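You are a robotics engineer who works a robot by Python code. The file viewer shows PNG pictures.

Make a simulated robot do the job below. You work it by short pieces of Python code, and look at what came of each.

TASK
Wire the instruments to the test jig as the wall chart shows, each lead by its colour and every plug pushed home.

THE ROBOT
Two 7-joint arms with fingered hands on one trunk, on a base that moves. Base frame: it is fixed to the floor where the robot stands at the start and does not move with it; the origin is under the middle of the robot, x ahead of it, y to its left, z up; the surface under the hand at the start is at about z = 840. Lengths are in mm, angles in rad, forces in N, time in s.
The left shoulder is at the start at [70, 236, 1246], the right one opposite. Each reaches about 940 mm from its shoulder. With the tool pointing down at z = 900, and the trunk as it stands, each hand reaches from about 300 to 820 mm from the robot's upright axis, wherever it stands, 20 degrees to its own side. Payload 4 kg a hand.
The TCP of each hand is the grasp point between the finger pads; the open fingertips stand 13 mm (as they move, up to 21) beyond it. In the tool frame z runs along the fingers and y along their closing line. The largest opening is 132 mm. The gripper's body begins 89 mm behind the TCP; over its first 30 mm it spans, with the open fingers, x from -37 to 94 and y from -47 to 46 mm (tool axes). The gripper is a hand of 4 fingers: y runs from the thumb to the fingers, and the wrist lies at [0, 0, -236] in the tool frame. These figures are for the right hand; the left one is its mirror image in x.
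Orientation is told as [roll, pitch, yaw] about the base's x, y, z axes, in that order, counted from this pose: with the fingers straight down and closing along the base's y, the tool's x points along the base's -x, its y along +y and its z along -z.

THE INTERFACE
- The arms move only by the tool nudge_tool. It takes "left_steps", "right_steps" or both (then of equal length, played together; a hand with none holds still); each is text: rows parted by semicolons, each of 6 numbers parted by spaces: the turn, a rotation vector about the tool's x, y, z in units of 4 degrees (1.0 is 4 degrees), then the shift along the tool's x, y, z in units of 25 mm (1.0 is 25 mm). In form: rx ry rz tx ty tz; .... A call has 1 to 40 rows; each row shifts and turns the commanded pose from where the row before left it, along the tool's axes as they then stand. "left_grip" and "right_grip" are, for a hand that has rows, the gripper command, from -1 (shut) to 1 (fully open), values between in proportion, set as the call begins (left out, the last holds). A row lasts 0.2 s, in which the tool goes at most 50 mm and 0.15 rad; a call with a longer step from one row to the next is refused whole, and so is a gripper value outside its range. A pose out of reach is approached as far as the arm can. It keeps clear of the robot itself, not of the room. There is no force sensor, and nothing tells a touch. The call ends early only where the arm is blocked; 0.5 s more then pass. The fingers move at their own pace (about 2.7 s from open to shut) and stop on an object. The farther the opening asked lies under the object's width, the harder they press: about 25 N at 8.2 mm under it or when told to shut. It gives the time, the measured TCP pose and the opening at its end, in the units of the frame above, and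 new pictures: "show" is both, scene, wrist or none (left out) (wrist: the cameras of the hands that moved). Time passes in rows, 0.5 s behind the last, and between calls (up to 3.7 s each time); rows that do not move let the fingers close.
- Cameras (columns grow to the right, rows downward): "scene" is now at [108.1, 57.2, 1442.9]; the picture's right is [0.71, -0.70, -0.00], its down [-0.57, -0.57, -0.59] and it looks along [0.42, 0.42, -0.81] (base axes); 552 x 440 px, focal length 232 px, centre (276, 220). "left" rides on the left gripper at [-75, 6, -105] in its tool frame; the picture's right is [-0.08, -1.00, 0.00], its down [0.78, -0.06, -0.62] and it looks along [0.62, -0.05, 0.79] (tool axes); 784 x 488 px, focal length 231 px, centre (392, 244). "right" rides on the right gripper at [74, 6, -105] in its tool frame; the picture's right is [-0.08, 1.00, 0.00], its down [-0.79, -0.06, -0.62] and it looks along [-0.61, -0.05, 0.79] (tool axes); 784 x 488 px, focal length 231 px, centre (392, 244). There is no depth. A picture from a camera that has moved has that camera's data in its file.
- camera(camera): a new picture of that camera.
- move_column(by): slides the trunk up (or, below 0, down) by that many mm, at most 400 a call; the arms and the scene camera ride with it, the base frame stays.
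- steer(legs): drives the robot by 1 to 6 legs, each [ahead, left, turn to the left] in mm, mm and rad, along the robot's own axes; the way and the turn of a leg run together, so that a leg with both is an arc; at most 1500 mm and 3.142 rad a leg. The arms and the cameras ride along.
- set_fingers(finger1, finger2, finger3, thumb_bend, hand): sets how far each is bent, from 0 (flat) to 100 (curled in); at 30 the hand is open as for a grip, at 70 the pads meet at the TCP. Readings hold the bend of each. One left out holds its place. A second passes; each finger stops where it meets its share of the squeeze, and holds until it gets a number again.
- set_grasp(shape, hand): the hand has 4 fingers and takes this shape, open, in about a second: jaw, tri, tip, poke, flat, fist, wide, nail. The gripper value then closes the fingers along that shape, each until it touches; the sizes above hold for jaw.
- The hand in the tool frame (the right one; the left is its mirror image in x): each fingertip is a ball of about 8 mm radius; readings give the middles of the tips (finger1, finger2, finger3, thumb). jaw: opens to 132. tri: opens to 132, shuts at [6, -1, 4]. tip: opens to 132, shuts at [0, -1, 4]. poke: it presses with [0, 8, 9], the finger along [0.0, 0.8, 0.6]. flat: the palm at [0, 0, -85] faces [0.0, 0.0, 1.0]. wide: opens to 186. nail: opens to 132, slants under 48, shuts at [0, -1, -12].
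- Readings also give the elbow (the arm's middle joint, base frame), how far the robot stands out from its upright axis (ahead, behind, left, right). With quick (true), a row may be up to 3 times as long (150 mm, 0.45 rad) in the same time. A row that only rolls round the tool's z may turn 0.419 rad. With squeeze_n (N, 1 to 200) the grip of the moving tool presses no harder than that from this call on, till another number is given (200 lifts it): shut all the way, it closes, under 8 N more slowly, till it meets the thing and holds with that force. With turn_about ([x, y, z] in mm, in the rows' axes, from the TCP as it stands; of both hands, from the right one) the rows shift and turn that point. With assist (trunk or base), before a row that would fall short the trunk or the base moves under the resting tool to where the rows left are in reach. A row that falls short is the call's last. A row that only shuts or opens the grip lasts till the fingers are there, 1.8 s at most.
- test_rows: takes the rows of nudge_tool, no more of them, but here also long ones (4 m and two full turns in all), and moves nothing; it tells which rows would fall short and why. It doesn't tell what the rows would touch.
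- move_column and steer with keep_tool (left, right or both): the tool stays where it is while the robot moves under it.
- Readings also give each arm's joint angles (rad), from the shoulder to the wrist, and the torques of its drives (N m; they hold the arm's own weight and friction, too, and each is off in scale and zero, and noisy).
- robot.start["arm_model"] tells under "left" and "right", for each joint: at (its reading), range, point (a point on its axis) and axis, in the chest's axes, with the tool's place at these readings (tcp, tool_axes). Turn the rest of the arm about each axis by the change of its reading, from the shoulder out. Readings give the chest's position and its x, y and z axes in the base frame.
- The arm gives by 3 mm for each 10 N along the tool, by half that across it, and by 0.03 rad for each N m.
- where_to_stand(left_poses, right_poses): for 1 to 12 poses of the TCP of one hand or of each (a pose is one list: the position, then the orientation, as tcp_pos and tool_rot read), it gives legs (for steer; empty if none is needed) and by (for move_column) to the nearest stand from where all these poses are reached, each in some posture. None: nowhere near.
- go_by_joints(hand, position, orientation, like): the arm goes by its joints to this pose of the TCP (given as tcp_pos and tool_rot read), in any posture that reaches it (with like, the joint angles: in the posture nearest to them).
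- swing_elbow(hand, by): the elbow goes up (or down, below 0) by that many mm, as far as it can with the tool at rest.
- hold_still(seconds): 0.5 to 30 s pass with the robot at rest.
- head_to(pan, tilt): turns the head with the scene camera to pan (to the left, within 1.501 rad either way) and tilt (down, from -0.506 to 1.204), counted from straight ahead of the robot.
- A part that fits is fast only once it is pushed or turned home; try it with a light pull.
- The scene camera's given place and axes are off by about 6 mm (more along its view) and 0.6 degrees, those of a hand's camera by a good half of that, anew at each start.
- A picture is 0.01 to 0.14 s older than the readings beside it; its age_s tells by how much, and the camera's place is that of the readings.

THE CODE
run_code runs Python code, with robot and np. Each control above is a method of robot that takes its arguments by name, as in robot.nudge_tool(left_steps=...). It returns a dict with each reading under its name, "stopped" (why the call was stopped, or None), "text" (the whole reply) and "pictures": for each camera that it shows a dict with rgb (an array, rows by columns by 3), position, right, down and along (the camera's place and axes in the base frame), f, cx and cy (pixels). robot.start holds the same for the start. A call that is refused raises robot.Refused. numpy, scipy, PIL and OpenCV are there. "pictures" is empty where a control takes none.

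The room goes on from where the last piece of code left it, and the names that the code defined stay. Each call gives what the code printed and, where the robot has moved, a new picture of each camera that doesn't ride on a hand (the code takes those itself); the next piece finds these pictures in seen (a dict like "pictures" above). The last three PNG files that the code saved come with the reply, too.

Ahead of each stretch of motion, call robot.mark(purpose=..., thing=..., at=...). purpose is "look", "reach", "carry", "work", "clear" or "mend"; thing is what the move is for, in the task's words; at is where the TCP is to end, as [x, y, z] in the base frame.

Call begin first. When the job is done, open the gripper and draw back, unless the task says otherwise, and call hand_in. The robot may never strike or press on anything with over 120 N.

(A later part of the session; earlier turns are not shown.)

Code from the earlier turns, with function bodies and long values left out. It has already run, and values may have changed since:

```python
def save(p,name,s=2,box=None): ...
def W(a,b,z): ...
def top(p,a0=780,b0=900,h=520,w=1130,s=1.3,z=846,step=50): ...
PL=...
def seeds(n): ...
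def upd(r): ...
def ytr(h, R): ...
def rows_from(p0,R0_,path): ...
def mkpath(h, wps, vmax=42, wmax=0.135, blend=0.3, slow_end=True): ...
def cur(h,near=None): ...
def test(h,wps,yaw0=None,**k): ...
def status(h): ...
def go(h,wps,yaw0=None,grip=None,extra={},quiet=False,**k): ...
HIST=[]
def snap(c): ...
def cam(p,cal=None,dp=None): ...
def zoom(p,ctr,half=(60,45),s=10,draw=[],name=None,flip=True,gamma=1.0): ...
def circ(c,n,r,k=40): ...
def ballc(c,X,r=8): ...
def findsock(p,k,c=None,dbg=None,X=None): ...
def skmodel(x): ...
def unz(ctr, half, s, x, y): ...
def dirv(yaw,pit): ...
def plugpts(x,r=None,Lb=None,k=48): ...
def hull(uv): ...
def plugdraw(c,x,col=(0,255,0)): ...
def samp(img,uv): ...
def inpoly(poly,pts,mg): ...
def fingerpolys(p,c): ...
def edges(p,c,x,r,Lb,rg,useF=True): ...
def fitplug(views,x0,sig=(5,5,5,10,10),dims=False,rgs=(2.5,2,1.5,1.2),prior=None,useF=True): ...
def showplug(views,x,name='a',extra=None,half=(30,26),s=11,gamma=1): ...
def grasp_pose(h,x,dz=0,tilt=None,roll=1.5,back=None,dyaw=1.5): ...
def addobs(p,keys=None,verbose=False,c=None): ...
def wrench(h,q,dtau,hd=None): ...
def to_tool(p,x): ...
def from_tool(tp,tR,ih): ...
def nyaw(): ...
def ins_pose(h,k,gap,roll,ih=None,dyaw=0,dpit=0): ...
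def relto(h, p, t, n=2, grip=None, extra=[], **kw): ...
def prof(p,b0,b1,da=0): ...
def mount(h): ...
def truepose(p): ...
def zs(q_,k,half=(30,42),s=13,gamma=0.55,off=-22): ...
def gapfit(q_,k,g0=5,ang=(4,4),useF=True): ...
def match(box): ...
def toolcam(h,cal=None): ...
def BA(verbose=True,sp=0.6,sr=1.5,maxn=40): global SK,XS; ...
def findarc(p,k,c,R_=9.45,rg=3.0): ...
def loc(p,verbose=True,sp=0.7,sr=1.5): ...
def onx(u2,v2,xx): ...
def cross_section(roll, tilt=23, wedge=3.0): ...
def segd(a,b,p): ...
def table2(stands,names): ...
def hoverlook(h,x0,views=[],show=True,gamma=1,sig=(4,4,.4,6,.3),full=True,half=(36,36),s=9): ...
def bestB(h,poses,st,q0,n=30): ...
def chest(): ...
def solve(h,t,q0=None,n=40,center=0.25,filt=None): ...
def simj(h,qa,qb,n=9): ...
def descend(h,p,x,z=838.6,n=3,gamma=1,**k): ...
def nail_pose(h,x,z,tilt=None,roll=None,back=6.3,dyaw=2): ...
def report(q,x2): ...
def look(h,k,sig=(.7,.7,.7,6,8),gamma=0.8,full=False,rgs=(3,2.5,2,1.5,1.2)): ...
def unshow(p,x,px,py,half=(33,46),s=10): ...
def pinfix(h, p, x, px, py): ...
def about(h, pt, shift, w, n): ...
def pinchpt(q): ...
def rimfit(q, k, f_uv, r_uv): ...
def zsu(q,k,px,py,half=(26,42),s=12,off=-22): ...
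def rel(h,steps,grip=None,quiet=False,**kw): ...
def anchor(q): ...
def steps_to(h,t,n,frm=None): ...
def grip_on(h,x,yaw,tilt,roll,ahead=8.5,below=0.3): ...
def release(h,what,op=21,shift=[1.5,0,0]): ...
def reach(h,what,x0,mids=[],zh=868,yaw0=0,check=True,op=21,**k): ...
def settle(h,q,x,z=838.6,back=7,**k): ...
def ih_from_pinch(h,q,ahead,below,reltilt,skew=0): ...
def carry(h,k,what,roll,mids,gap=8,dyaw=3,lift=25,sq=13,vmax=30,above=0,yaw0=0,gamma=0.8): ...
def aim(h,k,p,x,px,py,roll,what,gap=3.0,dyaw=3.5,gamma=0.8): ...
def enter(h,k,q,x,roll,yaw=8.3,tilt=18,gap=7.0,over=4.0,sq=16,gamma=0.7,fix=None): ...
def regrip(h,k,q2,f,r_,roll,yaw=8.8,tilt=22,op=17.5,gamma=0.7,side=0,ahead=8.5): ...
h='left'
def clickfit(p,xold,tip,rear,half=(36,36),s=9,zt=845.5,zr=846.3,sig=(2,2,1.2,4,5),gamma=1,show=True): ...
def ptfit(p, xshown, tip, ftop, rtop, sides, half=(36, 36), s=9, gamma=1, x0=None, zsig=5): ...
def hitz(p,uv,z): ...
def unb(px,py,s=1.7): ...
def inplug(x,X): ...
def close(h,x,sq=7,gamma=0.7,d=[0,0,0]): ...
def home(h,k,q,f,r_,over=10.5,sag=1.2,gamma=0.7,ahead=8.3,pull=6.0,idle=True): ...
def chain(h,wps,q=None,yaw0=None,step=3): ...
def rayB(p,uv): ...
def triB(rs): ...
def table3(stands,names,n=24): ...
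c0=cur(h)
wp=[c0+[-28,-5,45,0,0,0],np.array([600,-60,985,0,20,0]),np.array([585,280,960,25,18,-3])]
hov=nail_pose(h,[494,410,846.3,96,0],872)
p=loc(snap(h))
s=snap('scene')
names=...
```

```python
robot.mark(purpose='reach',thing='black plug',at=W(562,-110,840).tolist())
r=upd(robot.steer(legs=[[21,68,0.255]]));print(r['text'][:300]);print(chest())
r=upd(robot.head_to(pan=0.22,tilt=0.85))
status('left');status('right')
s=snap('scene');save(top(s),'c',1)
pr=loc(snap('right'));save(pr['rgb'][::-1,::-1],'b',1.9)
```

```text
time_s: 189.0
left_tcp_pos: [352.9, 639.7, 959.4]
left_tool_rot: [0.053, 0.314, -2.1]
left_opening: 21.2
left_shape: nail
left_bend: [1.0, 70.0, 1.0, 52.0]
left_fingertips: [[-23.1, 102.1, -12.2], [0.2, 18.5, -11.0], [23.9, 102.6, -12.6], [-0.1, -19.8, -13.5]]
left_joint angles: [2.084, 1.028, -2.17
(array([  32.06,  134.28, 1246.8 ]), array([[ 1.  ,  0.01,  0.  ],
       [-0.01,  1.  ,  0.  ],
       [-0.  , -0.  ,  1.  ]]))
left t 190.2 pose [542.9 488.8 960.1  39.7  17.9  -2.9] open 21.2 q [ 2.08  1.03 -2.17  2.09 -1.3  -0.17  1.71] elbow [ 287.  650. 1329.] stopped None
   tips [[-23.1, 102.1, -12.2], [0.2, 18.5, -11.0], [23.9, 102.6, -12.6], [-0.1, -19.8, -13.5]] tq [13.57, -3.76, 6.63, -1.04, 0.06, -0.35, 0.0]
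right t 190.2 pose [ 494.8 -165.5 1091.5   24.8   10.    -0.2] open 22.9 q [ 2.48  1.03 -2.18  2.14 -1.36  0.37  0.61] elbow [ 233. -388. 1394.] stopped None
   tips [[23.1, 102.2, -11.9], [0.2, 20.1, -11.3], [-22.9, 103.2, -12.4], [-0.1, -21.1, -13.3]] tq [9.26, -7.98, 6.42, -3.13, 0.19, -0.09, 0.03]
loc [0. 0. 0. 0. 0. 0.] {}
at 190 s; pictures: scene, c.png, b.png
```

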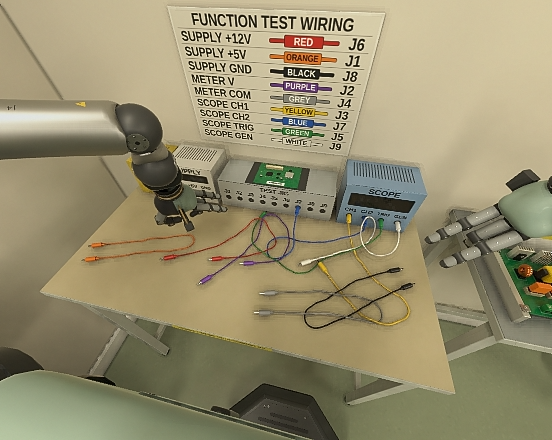

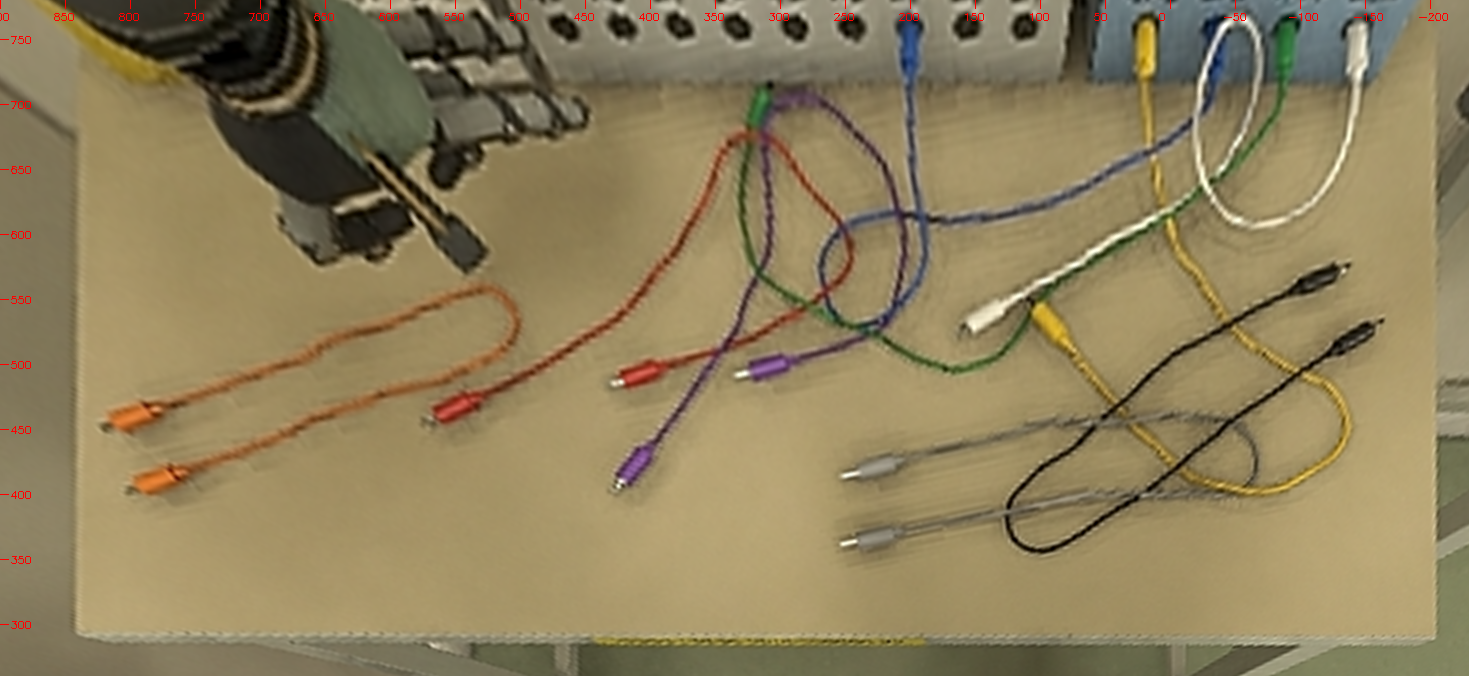

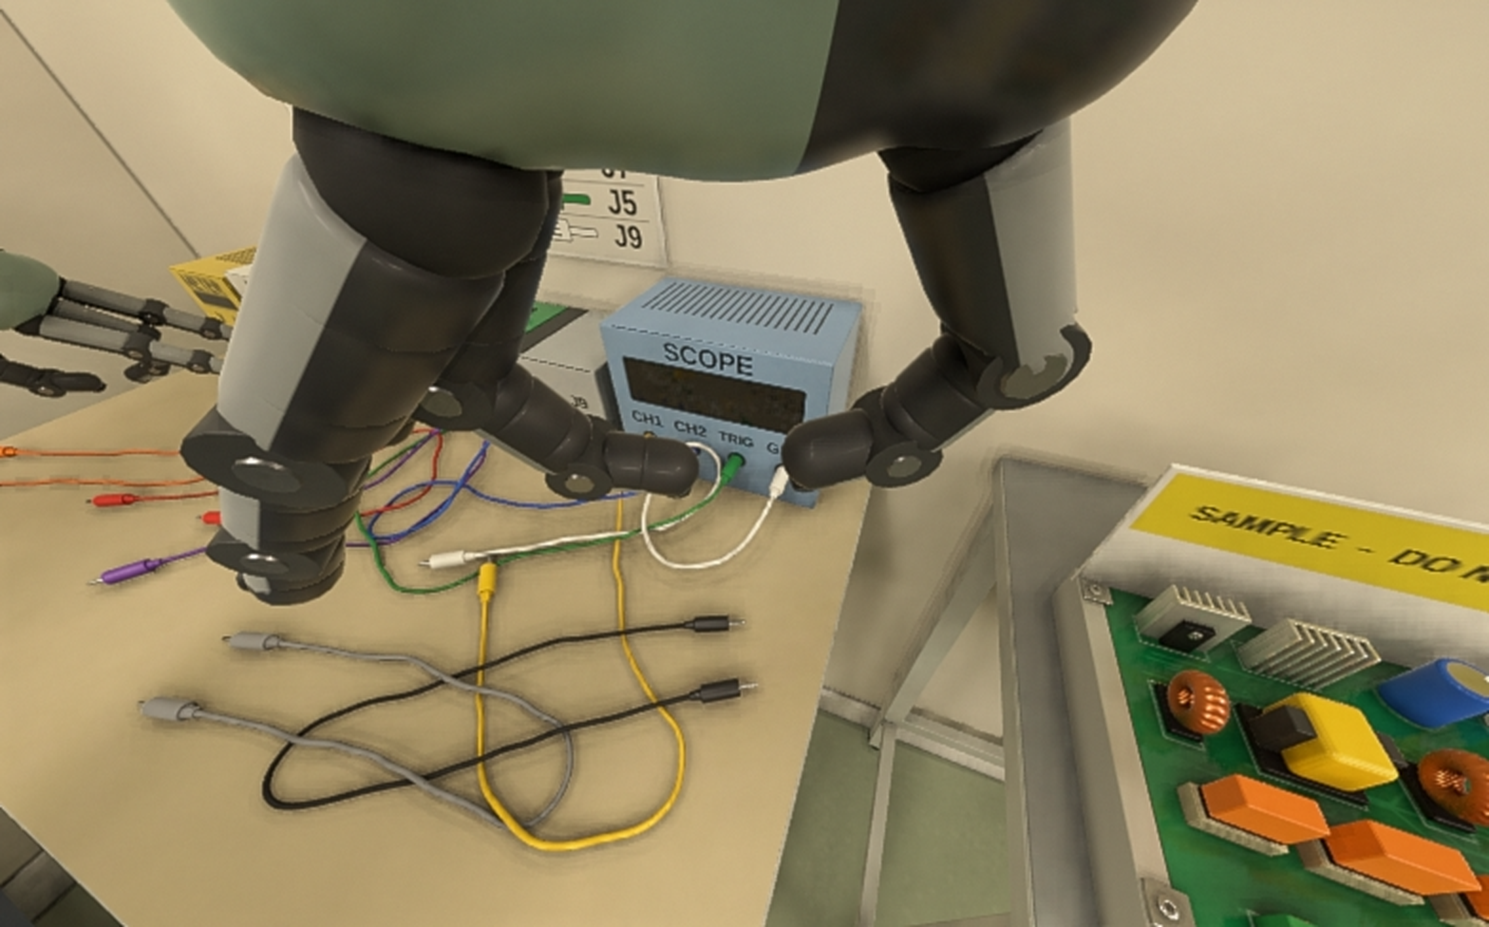

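```python
zoom(pr,unb(490,730,1.9),(135,78),5.5 and 6,name='a',gamma=0.8)
pl=loc(snap('left'));save(pl['rgb'][::-1,::-1],'b',1.9)
```

```text
loc [ 0.27  0.55  0.57  1.32 -0.6   2.57] {'V': [0.8, 0.1], 'COM': [1.1, 0.3], 'P12': [-1.3, -0.9], 'P5': [-1.3, -0.9], 'J1': [-0.0, -0.1], 'J2': [0.0, -0.0], 'J4': [-0.0, 0.1]}
at 190 s; pictures: a.png, b.png
```

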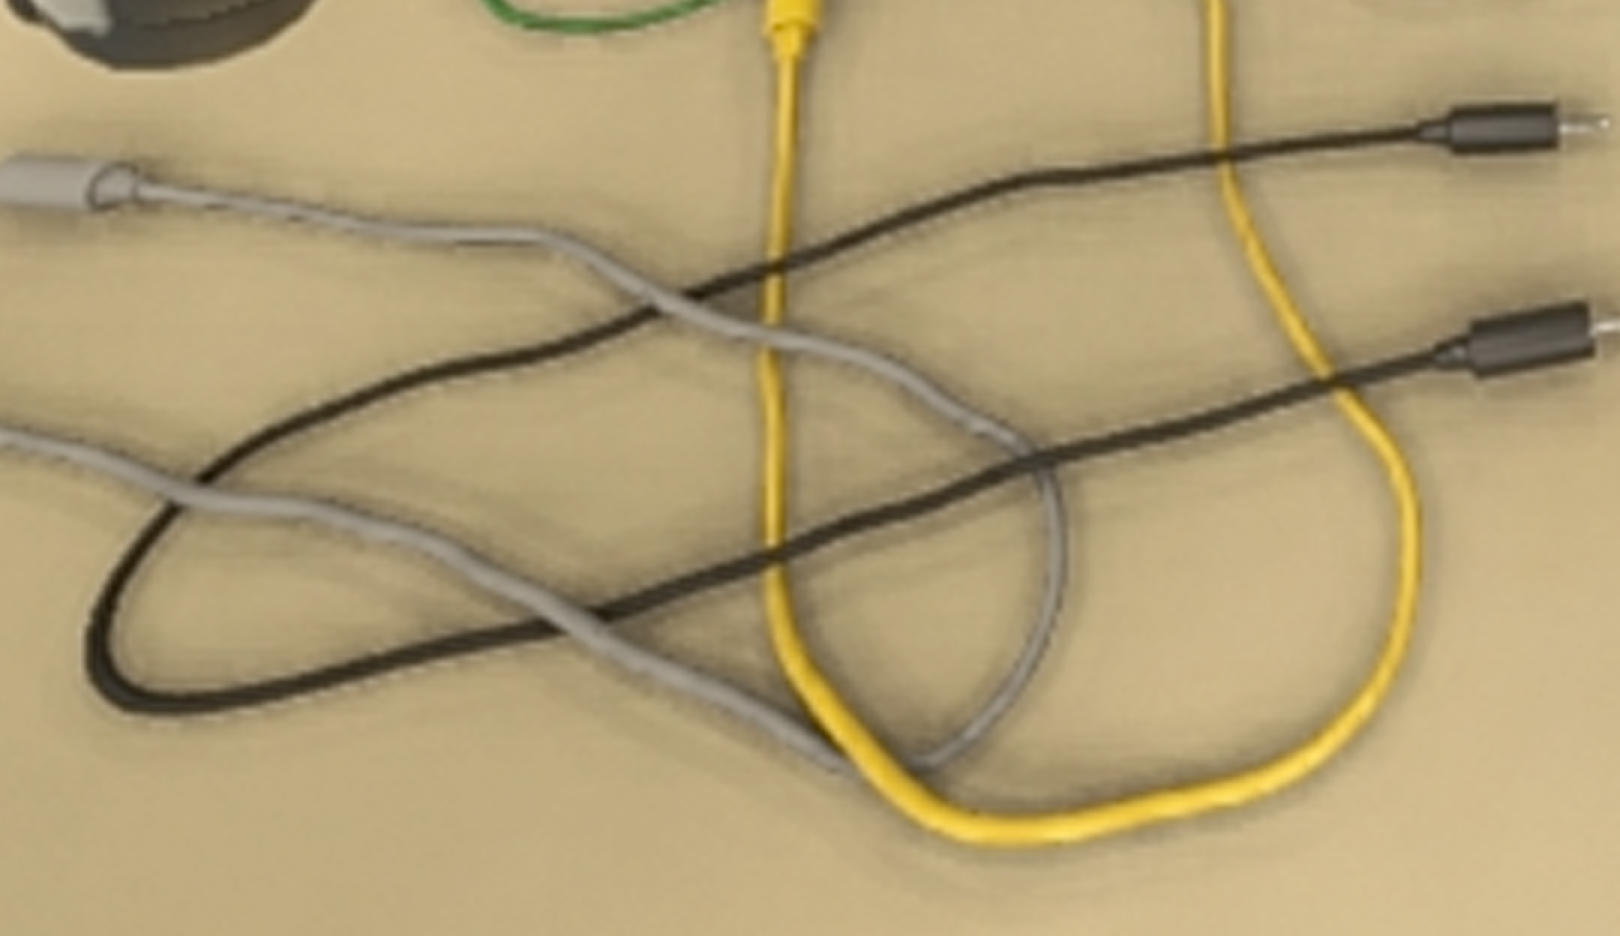

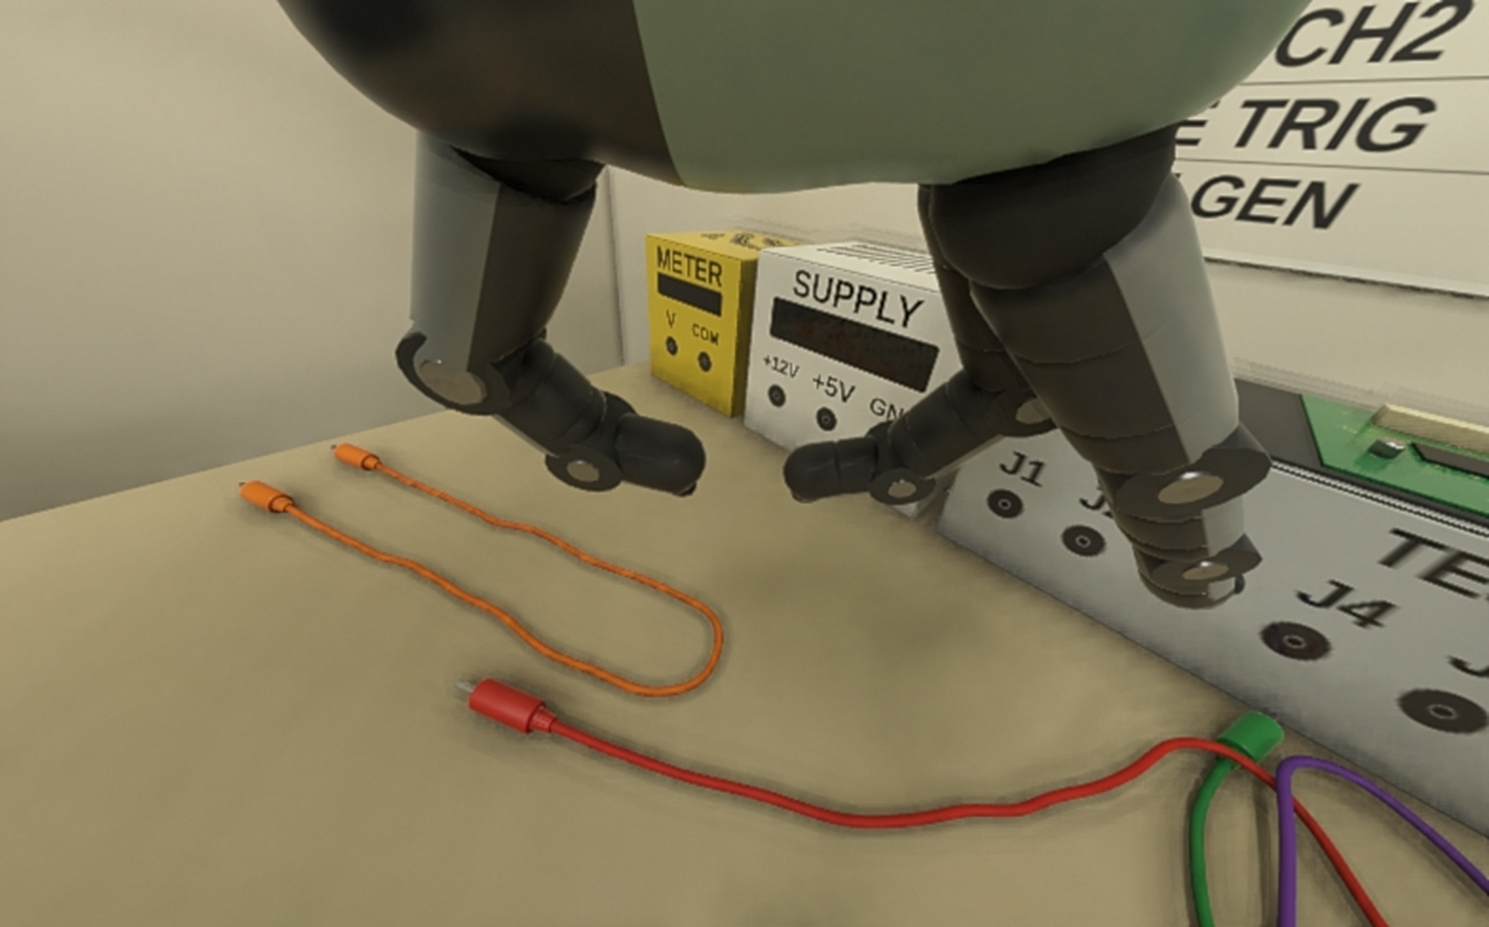

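```python
h='right'
c=cam(pr);ctr=unb(490,730,1.9)
def hz(pp,uv,z):
    o_,d=rayB(pp,uv);return o_+d*(z-o_[2])/d[2]
R_=hz(pr,unz(ctr,(135,78),6,1450,128),846.3);F_=hz(pr,unz(ctr,(135,78),6,1558,125),846.3);print(R_,F_)
x0=np.r_[(R_+F_)/2,np.degrees(np.arctan2(*(F_-R_)[[1,0]])),0];print(x0)
hov=nail_pose(h,x0,872)
wp=[hov+[-12,-10,90,18,0,0],hov+[0,0,35,0,0,0],hov]
chain(h,wp,step=3)
r=test(h,wp+[hov+[0,0,-33,0,0,0]])
```

```text
[560.79 -96.07 846.3 ] [ 571.11 -122.04  846.3 ]
[ 565.95 -109.05  846.3   -68.33    0.  ]
[ 498. -162. 1084.   20.   10.   -0.] [ 2.46  1.   -2.19  2.14 -1.32  0.34  0.71] 0.15 [ 241. -384. 1397.]
[ 516. -147. 1044.   -2.   12.    1.] [ 2.33  0.93 -2.18  2.16 -1.26  0.18  1.18] 0.21 [ 273. -369. 1390.]
[ 534. -132. 1005.  -24.   14.    2.] [ 2.22  0.81 -2.19  2.12 -1.22  0.05  1.65] 0.24 [ 314. -339. 1387.]
[ 552. -117.  965.  -46.   16.    3.] [ 2.11  0.64 -2.22  2.03 -1.21 -0.02  2.11] 0.25 [ 359. -293. 1380.]
[ 566. -106.  890.  -66.   16.    3.] [ 1.9   0.5  -2.22  1.84 -1.21 -0.07  2.44] 0.25 [ 403. -250. 1331.]
[ 566. -106.  872.  -66.   16.    3.] [ 1.85  0.5  -2.21  1.82 -1.21 -0.1   2.43] 0.26 [ 407. -250. 1315.]
15 rows
every row is in reach
right fingertips at the last pose, as now bent (base frame): [[627.0, 172.0, 849.0], [581.0, 99.0, 850.0], [657.0, 140.0, 863.0], [551.0, 73.0, 850.0]]
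at 190 s; pictures: scene
```

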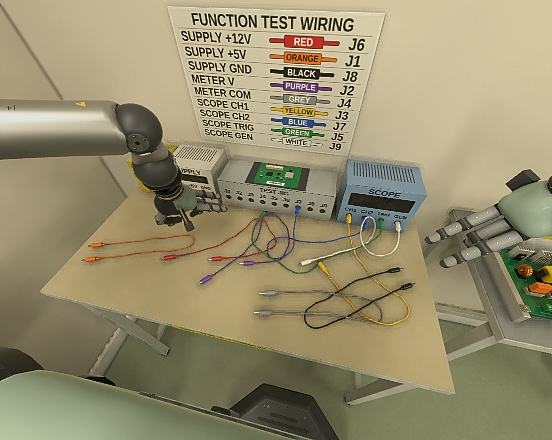

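```python
hov=nail_pose(h,x0,878)
wp=[hov+[-18,-10,90,14,0,0],hov+[0,0,35,0,0,0],hov]
go(h,wp,grip=21)
p,x=hoverlook(h,x0,sig=(6,6,.4,8,.3),gamma=0.6)
```

```text
right t 193.4 pose [ 565.5 -105.   877.3  -66.2   16.1    2.9] open 22.9 q [ 1.87  0.5  -2.22  1.84 -1.21 -0.09  2.44] elbow [ 402. -246. 1321.] stopped None
   tips [[23.1, 102.2, -11.9], [0.2, 20.1, -11.3], [-22.9, 103.2, -12.4], [-0.1, -21.1, -13.3]] tq [14.61, -0.68, 6.28, -1.09, -0.32, -0.4, 0.04]
loc [ 0.04 -0.15  0.13  0.06 -0.09 -0.12] {'CH2*': [0.0, 0.0]}
plug [ 565.72 -109.37  845.99  -66.94    0.12] [0.12 0.29 0.29 0.2  0.29] vs guess [-0.23 -0.31 -0.31  1.39  0.12]
at 193 s; pictures: scene, a.png, b.png
```

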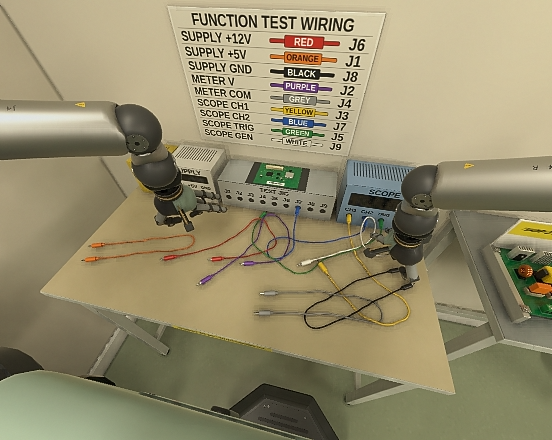

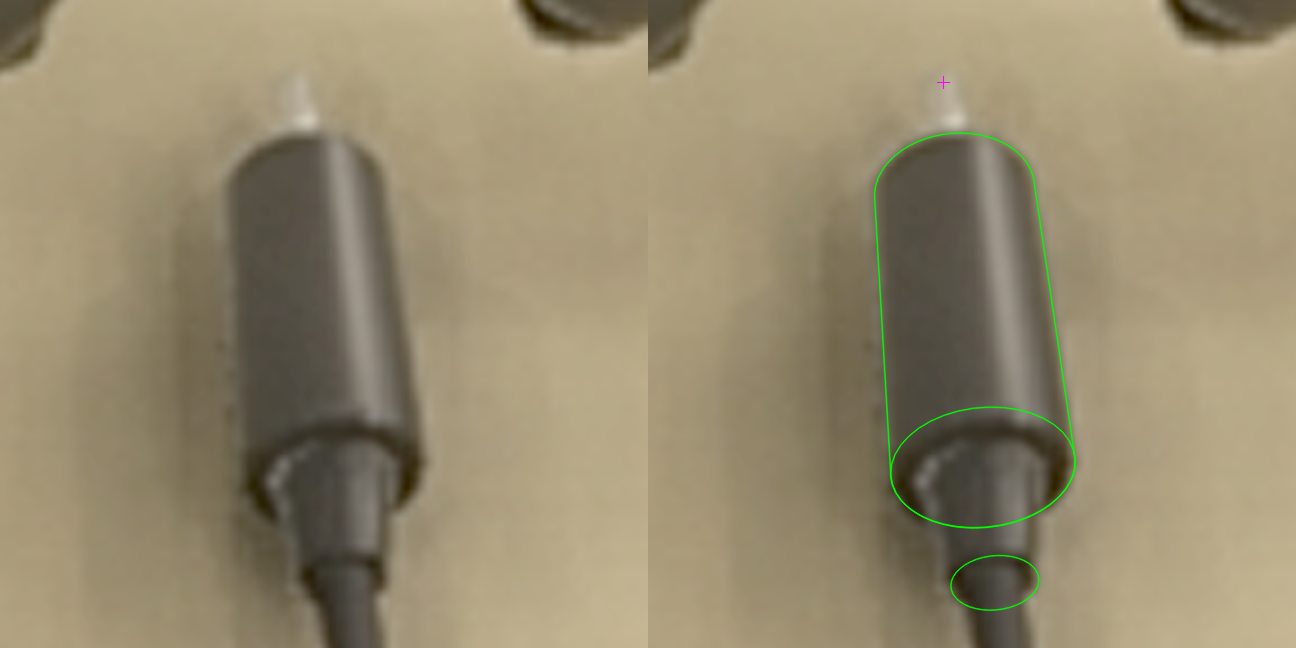

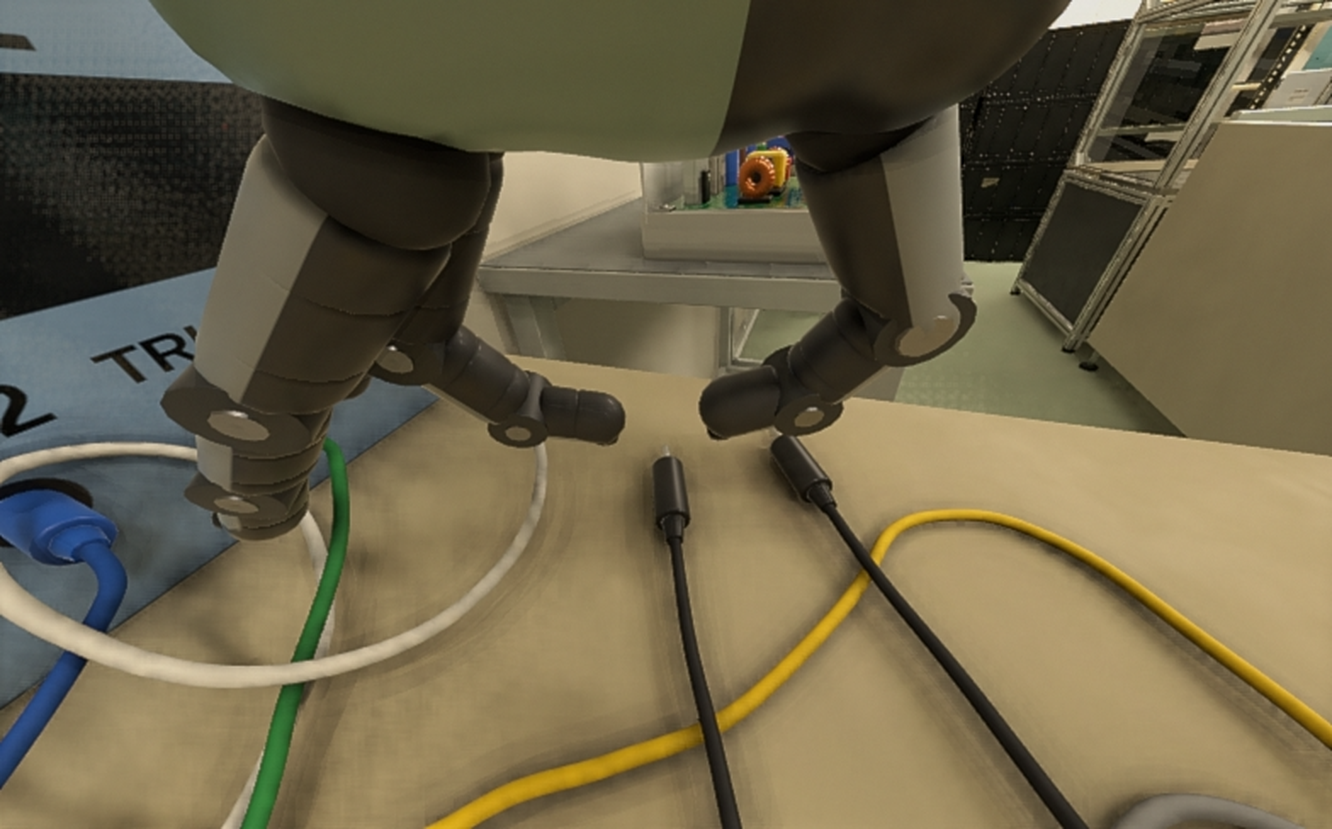

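```python
q_,x2=descend(h,p,x,z=838.8,back=7,n=3,gamma=0.6)
showplug([q_],x2,'a',half=(36,36),s=9,gamma=0.6);save(q_['rgb'][::-1,::-1],'b',1.4)
```

```text
delta [  0.5    0.93 -38.68] [ 0.21 -0.2   1.37]
right t 194.4 pose [ 565.6 -104.3  840.9  -64.9   15.8    3.3] open 22.9 q [ 1.77  0.52 -2.19  1.8  -1.19 -0.18  2.39] elbow [ 406. -253. 1288.] stopped None
   tips [[23.8, 103.9, -13.7], [0.2, 20.1, -11.3], [-22.9, 103.2, -12.4], [-0.1, -21.1, -13.3]] tq [14.27, -0.37, 5.85, -0.55, -0.26, -0.24, 0.08]
true [ 564.56 -104.9   840.57] plug [ 564.81 -110.16  845.67  -66.9     0.39] ahead of pinch 8.3 side -1.7 below 6.7 skew -2.0
at 194 s; pictures: scene, a.png, b.png
```

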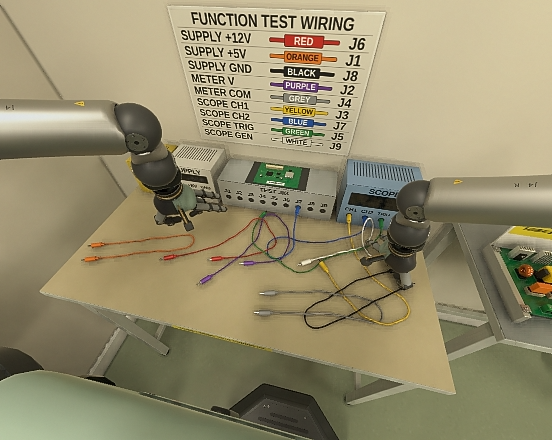

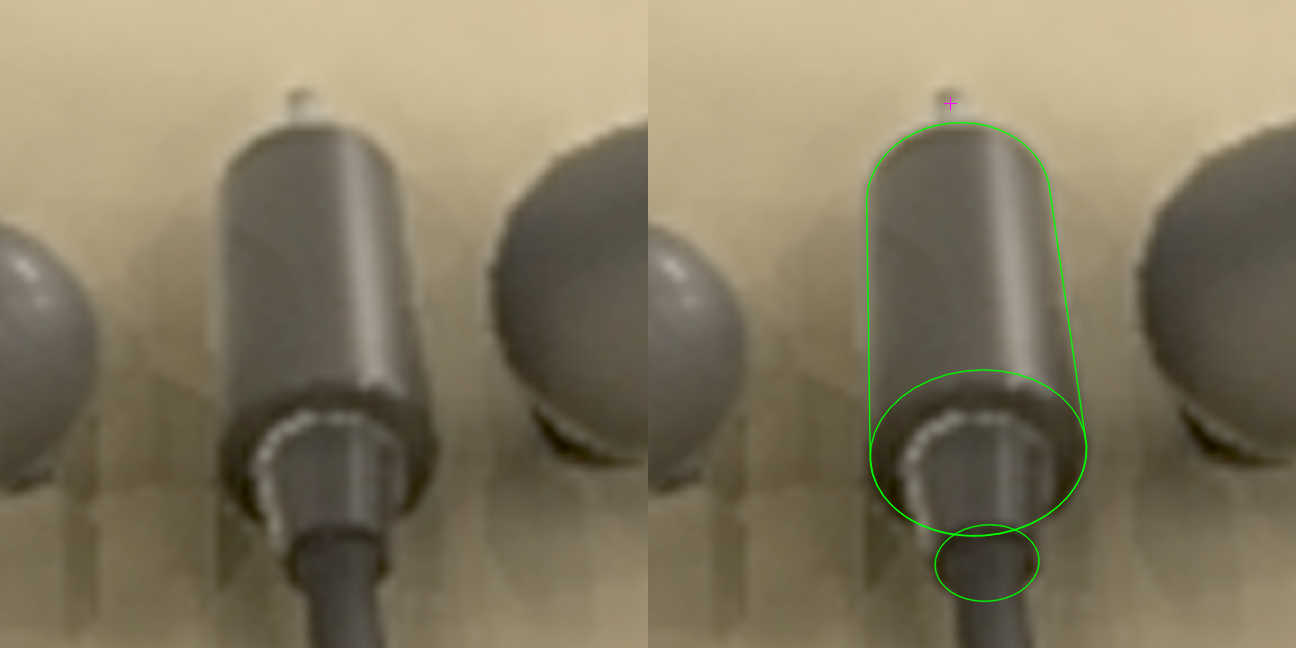

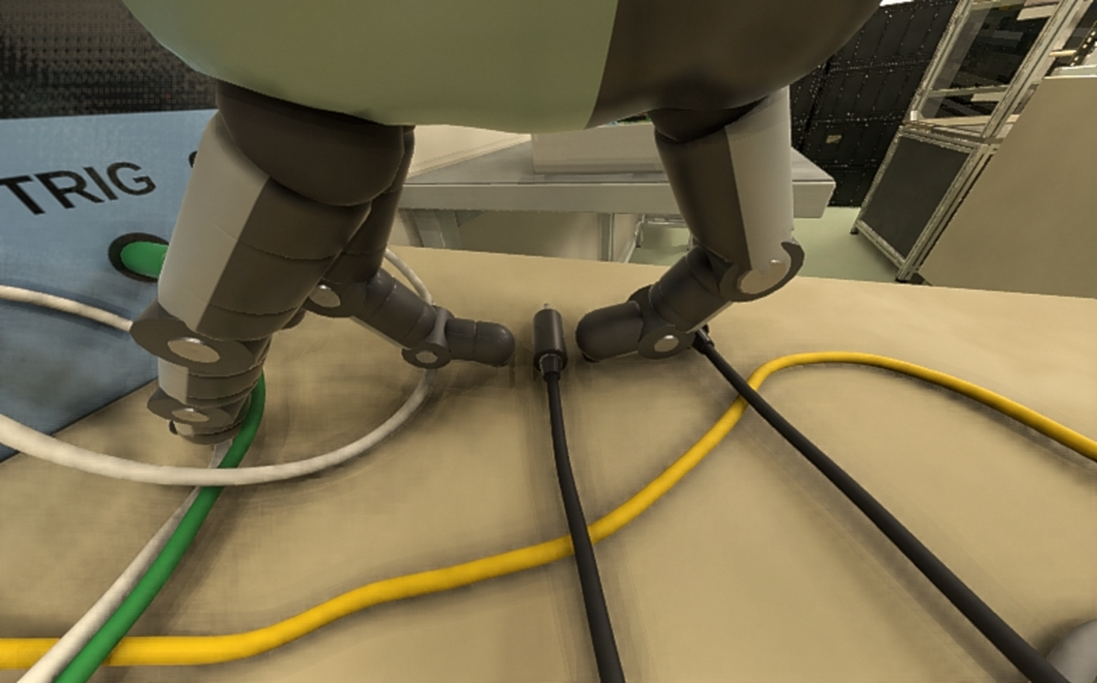

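```python
g=nail_pose(h,x,838.4,back=7);d=g[:3]-truepose(q_)[0];print(d)
rel(h,[np.r_[-0.6,-0.8,-2.6]])
q_=loc(snap(h),False);x2,sd=fitplug([q_],x2,sig=(1.5,1.5,.4,3,.3));report(q_,x2)
zoom(q_,(392,250),(70,40),9,name='a',gamma=0.6);None
```

```text
[ 0.91 -0.36 -2.17]
right t 195.2 pose [ 566.  -105.   837.6  -64.9   15.7    3.3] open 22.9 q [ 1.76  0.52 -2.19  1.8  -1.18 -0.18  2.39] elbow [ 405. -254. 1289.] stopped None
   tips [[23.8, 103.9, -13.7], [0.2, 20.1, -11.3], [-22.9, 103.2, -12.4], [-0.4, -19.8, -12.3]] tq [13.09, -0.6, 5.42, -1.03, -0.18, -0.06, -0.03]
true [ 565.77 -105.73  838.63] plug [ 566.17 -110.52  845.53  -66.87    0.68] ahead of pinch 7.6 side -1.9 below 4.5 skew -1.9 rel tilt 14.9
at 195 s; pictures: scene, a.png
```

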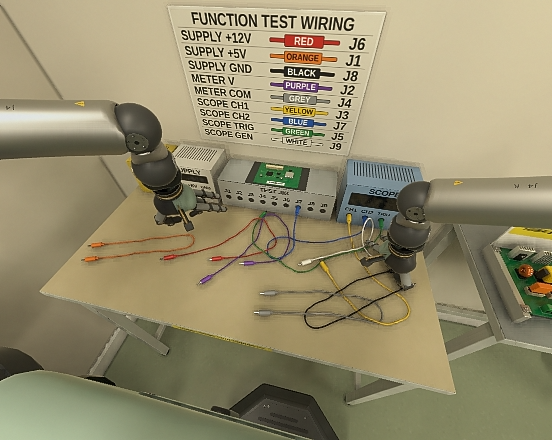

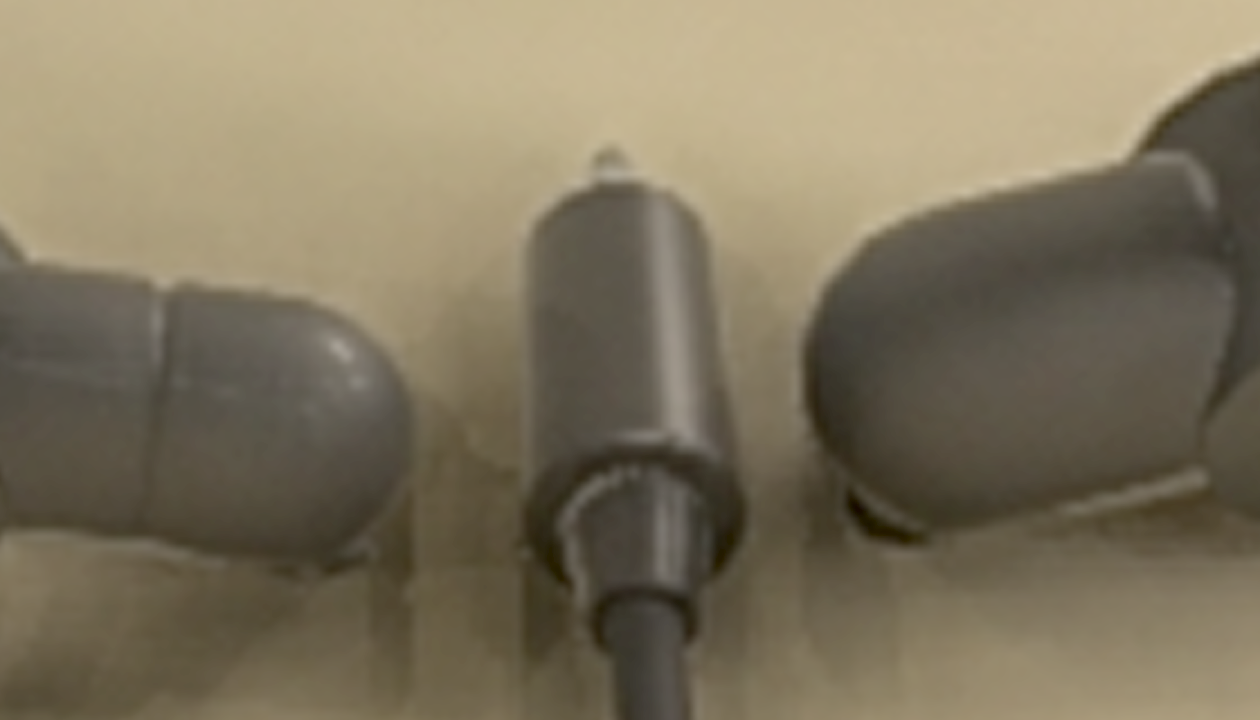

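```python
x2[2]=846.3;x2[:2]-=dirv(x2[3],0)[:2]*0.9
q_,x=close(h,x2,gamma=0.6)
sel=[q for q in HIST if q['cam']=='right' and 'tips' in q and q['tp'][2]<842 and q['tips'][1][1]-q['tips'][3][1]<29]
for q in sel: print(q['id'],np.round(q['tp'],1),q['tips'][1],q['tips'][3],'span',q['tips'][1][1]-q['tips'][3][1])
save(np.hstack([zoom(q,(392,247),(26,30),8,gamma=0.6) for q in sel[-4:]]),'b',1)
```

```text
right t 196.8 pose [ 566.3 -104.8  837.9  -65.    15.6    3.6] open 7.0 q [ 1.77  0.52 -2.19  1.8  -1.18 -0.19  2.39] elbow [ 410. -253. 1290.] stopped None
   tips [[23.2, 100.3, -9.1], [0.1, 10.4, -11.0], [-22.8, 94.9, -6.4], [-0.3, -15.3, -12.6]] tq [13.26, -0.77, 5.07, -0.24, -0.3, 0.09, -0.04]
true [ 565.85 -105.45  838.87] plug [ 565.03 -109.84  845.91  -66.33    0.91] ahead of pinch 6.7 side -0.3 below 4.3 skew -1.3 rel tilt 14.7
21 [683.3  43.5 840.3] [  0.   10.4 -12. ] [  0.6 -15.  -14. ] span 25.4
22 [685.2  42.3 840.9] [  0.4  10.4 -10.8] [ -0.2 -13.9 -12.8] span 24.3
108 [ 566.3 -104.8  837.9] [  0.1  10.4 -11. ] [ -0.3 -15.3 -12.6] span 25.700000000000003
at 197 s; pictures: scene, a.png, b.png
```

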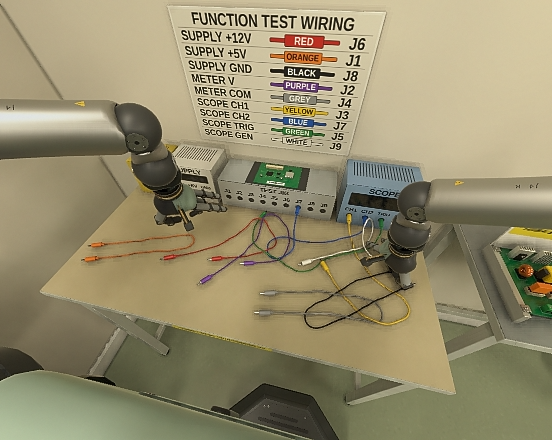

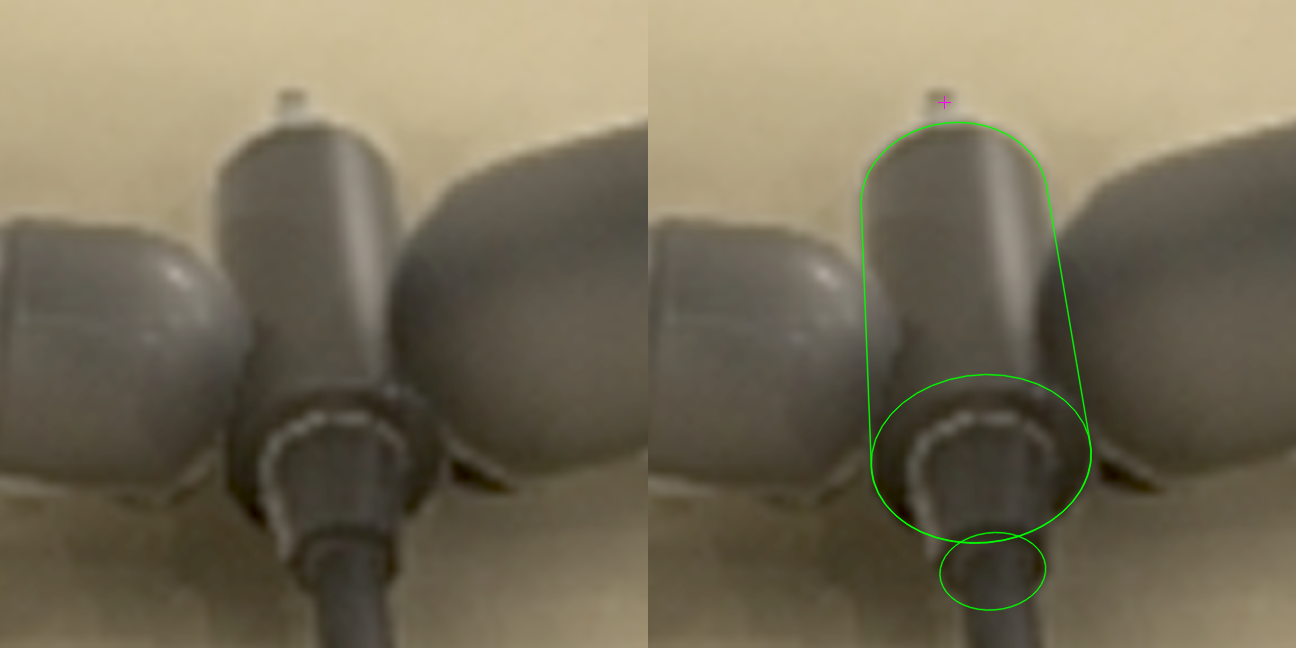

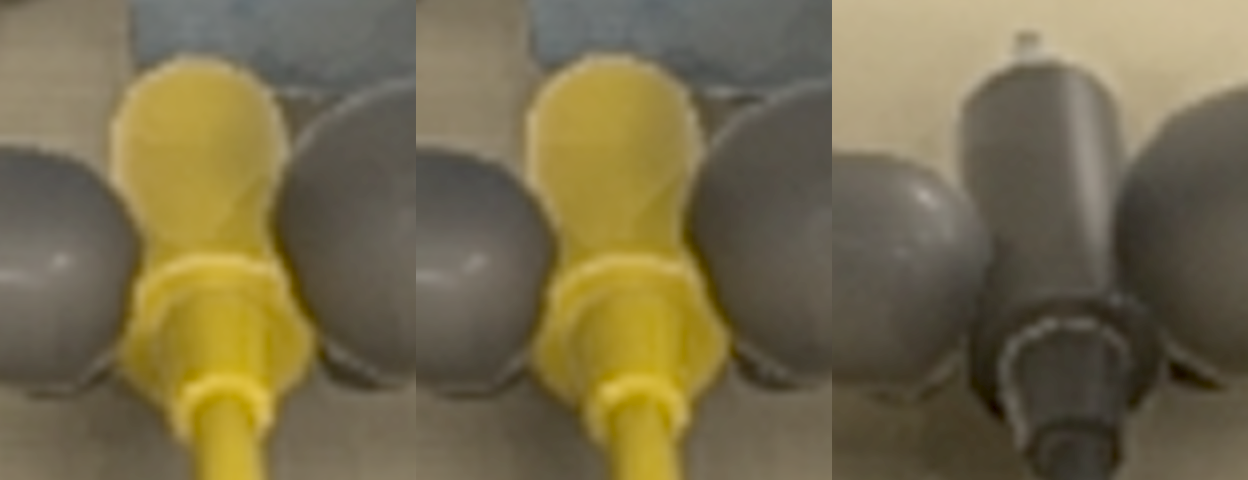

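```python
k='J8';what='black plug to J8';roll=20
t=ins_pose(h,k,8,roll,dyaw=3);print(t);c0=cur(h)
wp=[c0+[0,0,60,0,0,0],np.array([540,-10,965,-32,18,3]),np.array([505,130,1070,3,28,8]),np.array([500,235,1160,20,38,12]),np.array([545,240,1050,12,27,16]),np.array([612,205,950,6,17,20]),t+[-24,0,8,0,0,0],t]
chain(h,wp,step=3)
r=test(h,wp)
```

```text
[684.65 158.12 878.82   3.52  15.21  20.  ]
[ 566. -105.  862.  -65.   16.    4.] [ 1.81  0.52 -2.19  1.81 -1.2  -0.14  2.39] 0.26 [ 405. -256. 1304.]
[552. -55. 933. -48.  17.   3.] [ 2.02  0.44 -2.2   1.99 -1.18 -0.05  2.29] 0.29 [ 396. -232. 1370.]
[533.  17. 985. -25.  20.   4.] [ 2.16  0.34 -2.14  2.12 -1.12 -0.03  2.13] 0.34 [ 385. -198. 1418.]
[ 511.  105. 1051.   -3.   26.    7.] [ 2.29  0.27 -2.01  2.21 -1.05 -0.04  1.98] 0.3 [ 363. -172. 1461.]
[ 502.  199. 1129.   14.   35.   11.] [ 2.36  0.23 -1.84  2.17 -0.99 -0.04  1.81] 0.35 [ 346. -154. 1485.]
[ 537.  239. 1070.   13.   29.   15.] [ 2.14  0.17 -1.88  1.96 -0.92 -0.07  1.68] 0.55 [ 394. -134. 1426.]
[599. 212. 969.   7.  19.  19.] [ 1.85  0.23 -1.93  1.7  -0.86 -0.03  1.42] 0.61 [ 431. -157. 1329.]
[667. 158. 885.   4.  15.  20.] [ 1.62  0.28 -1.91  1.4  -0.83  0.02  1.14] 0.64 [ 438. -173. 1253.]
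[685. 158. 879.   4.  15.  20.] [ 1.59  0.25 -1.89  1.31 -0.84  0.05  1.08] 0.63 [ 440. -163. 1243.]
23 rows
every row is in reach
right fingertips at the last pose, as now bent (base frame): [[538.0, 447.0, 908.0], [590.0, 376.0, 888.0], [587.0, 452.0, 906.0], [599.0, 354.0, 882.0]]
at 198 s; pictures: scene
```

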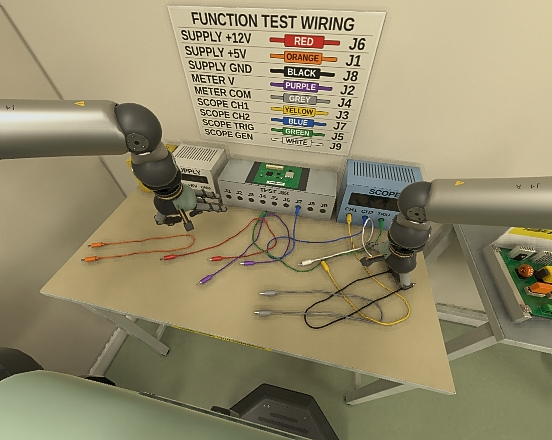

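```python
robot.mark(purpose='carry',thing=what,at=W(*t[:3]).tolist())
go(h,wp[:4],grip=0,extra=dict(squeeze_n=13),vmax=32)
s=snap('scene');save(s,'a',5,box=(190,170,440,350));save(top(s),'c',1)
```

```text
right t 202.1 pose [ 499.6  236.7 1154.3   20.1   37.7   11.9] open 5.1 q [ 2.27  0.22 -1.69  2.13 -1.08 -0.08  1.73] elbow [ 363. -149. 1464.] stopped None
   tips [[23.3, 78.0, 2.9], [-0.4, 10.4, -10.5], [-23.2, 76.7, 4.3], [-0.3, -15.8, -11.9]] tq [11.08, 3.59, 6.18, -4.02, 0.25, -0.77, 0.05]
at 202 s; pictures: scene, a.png, c.png
```

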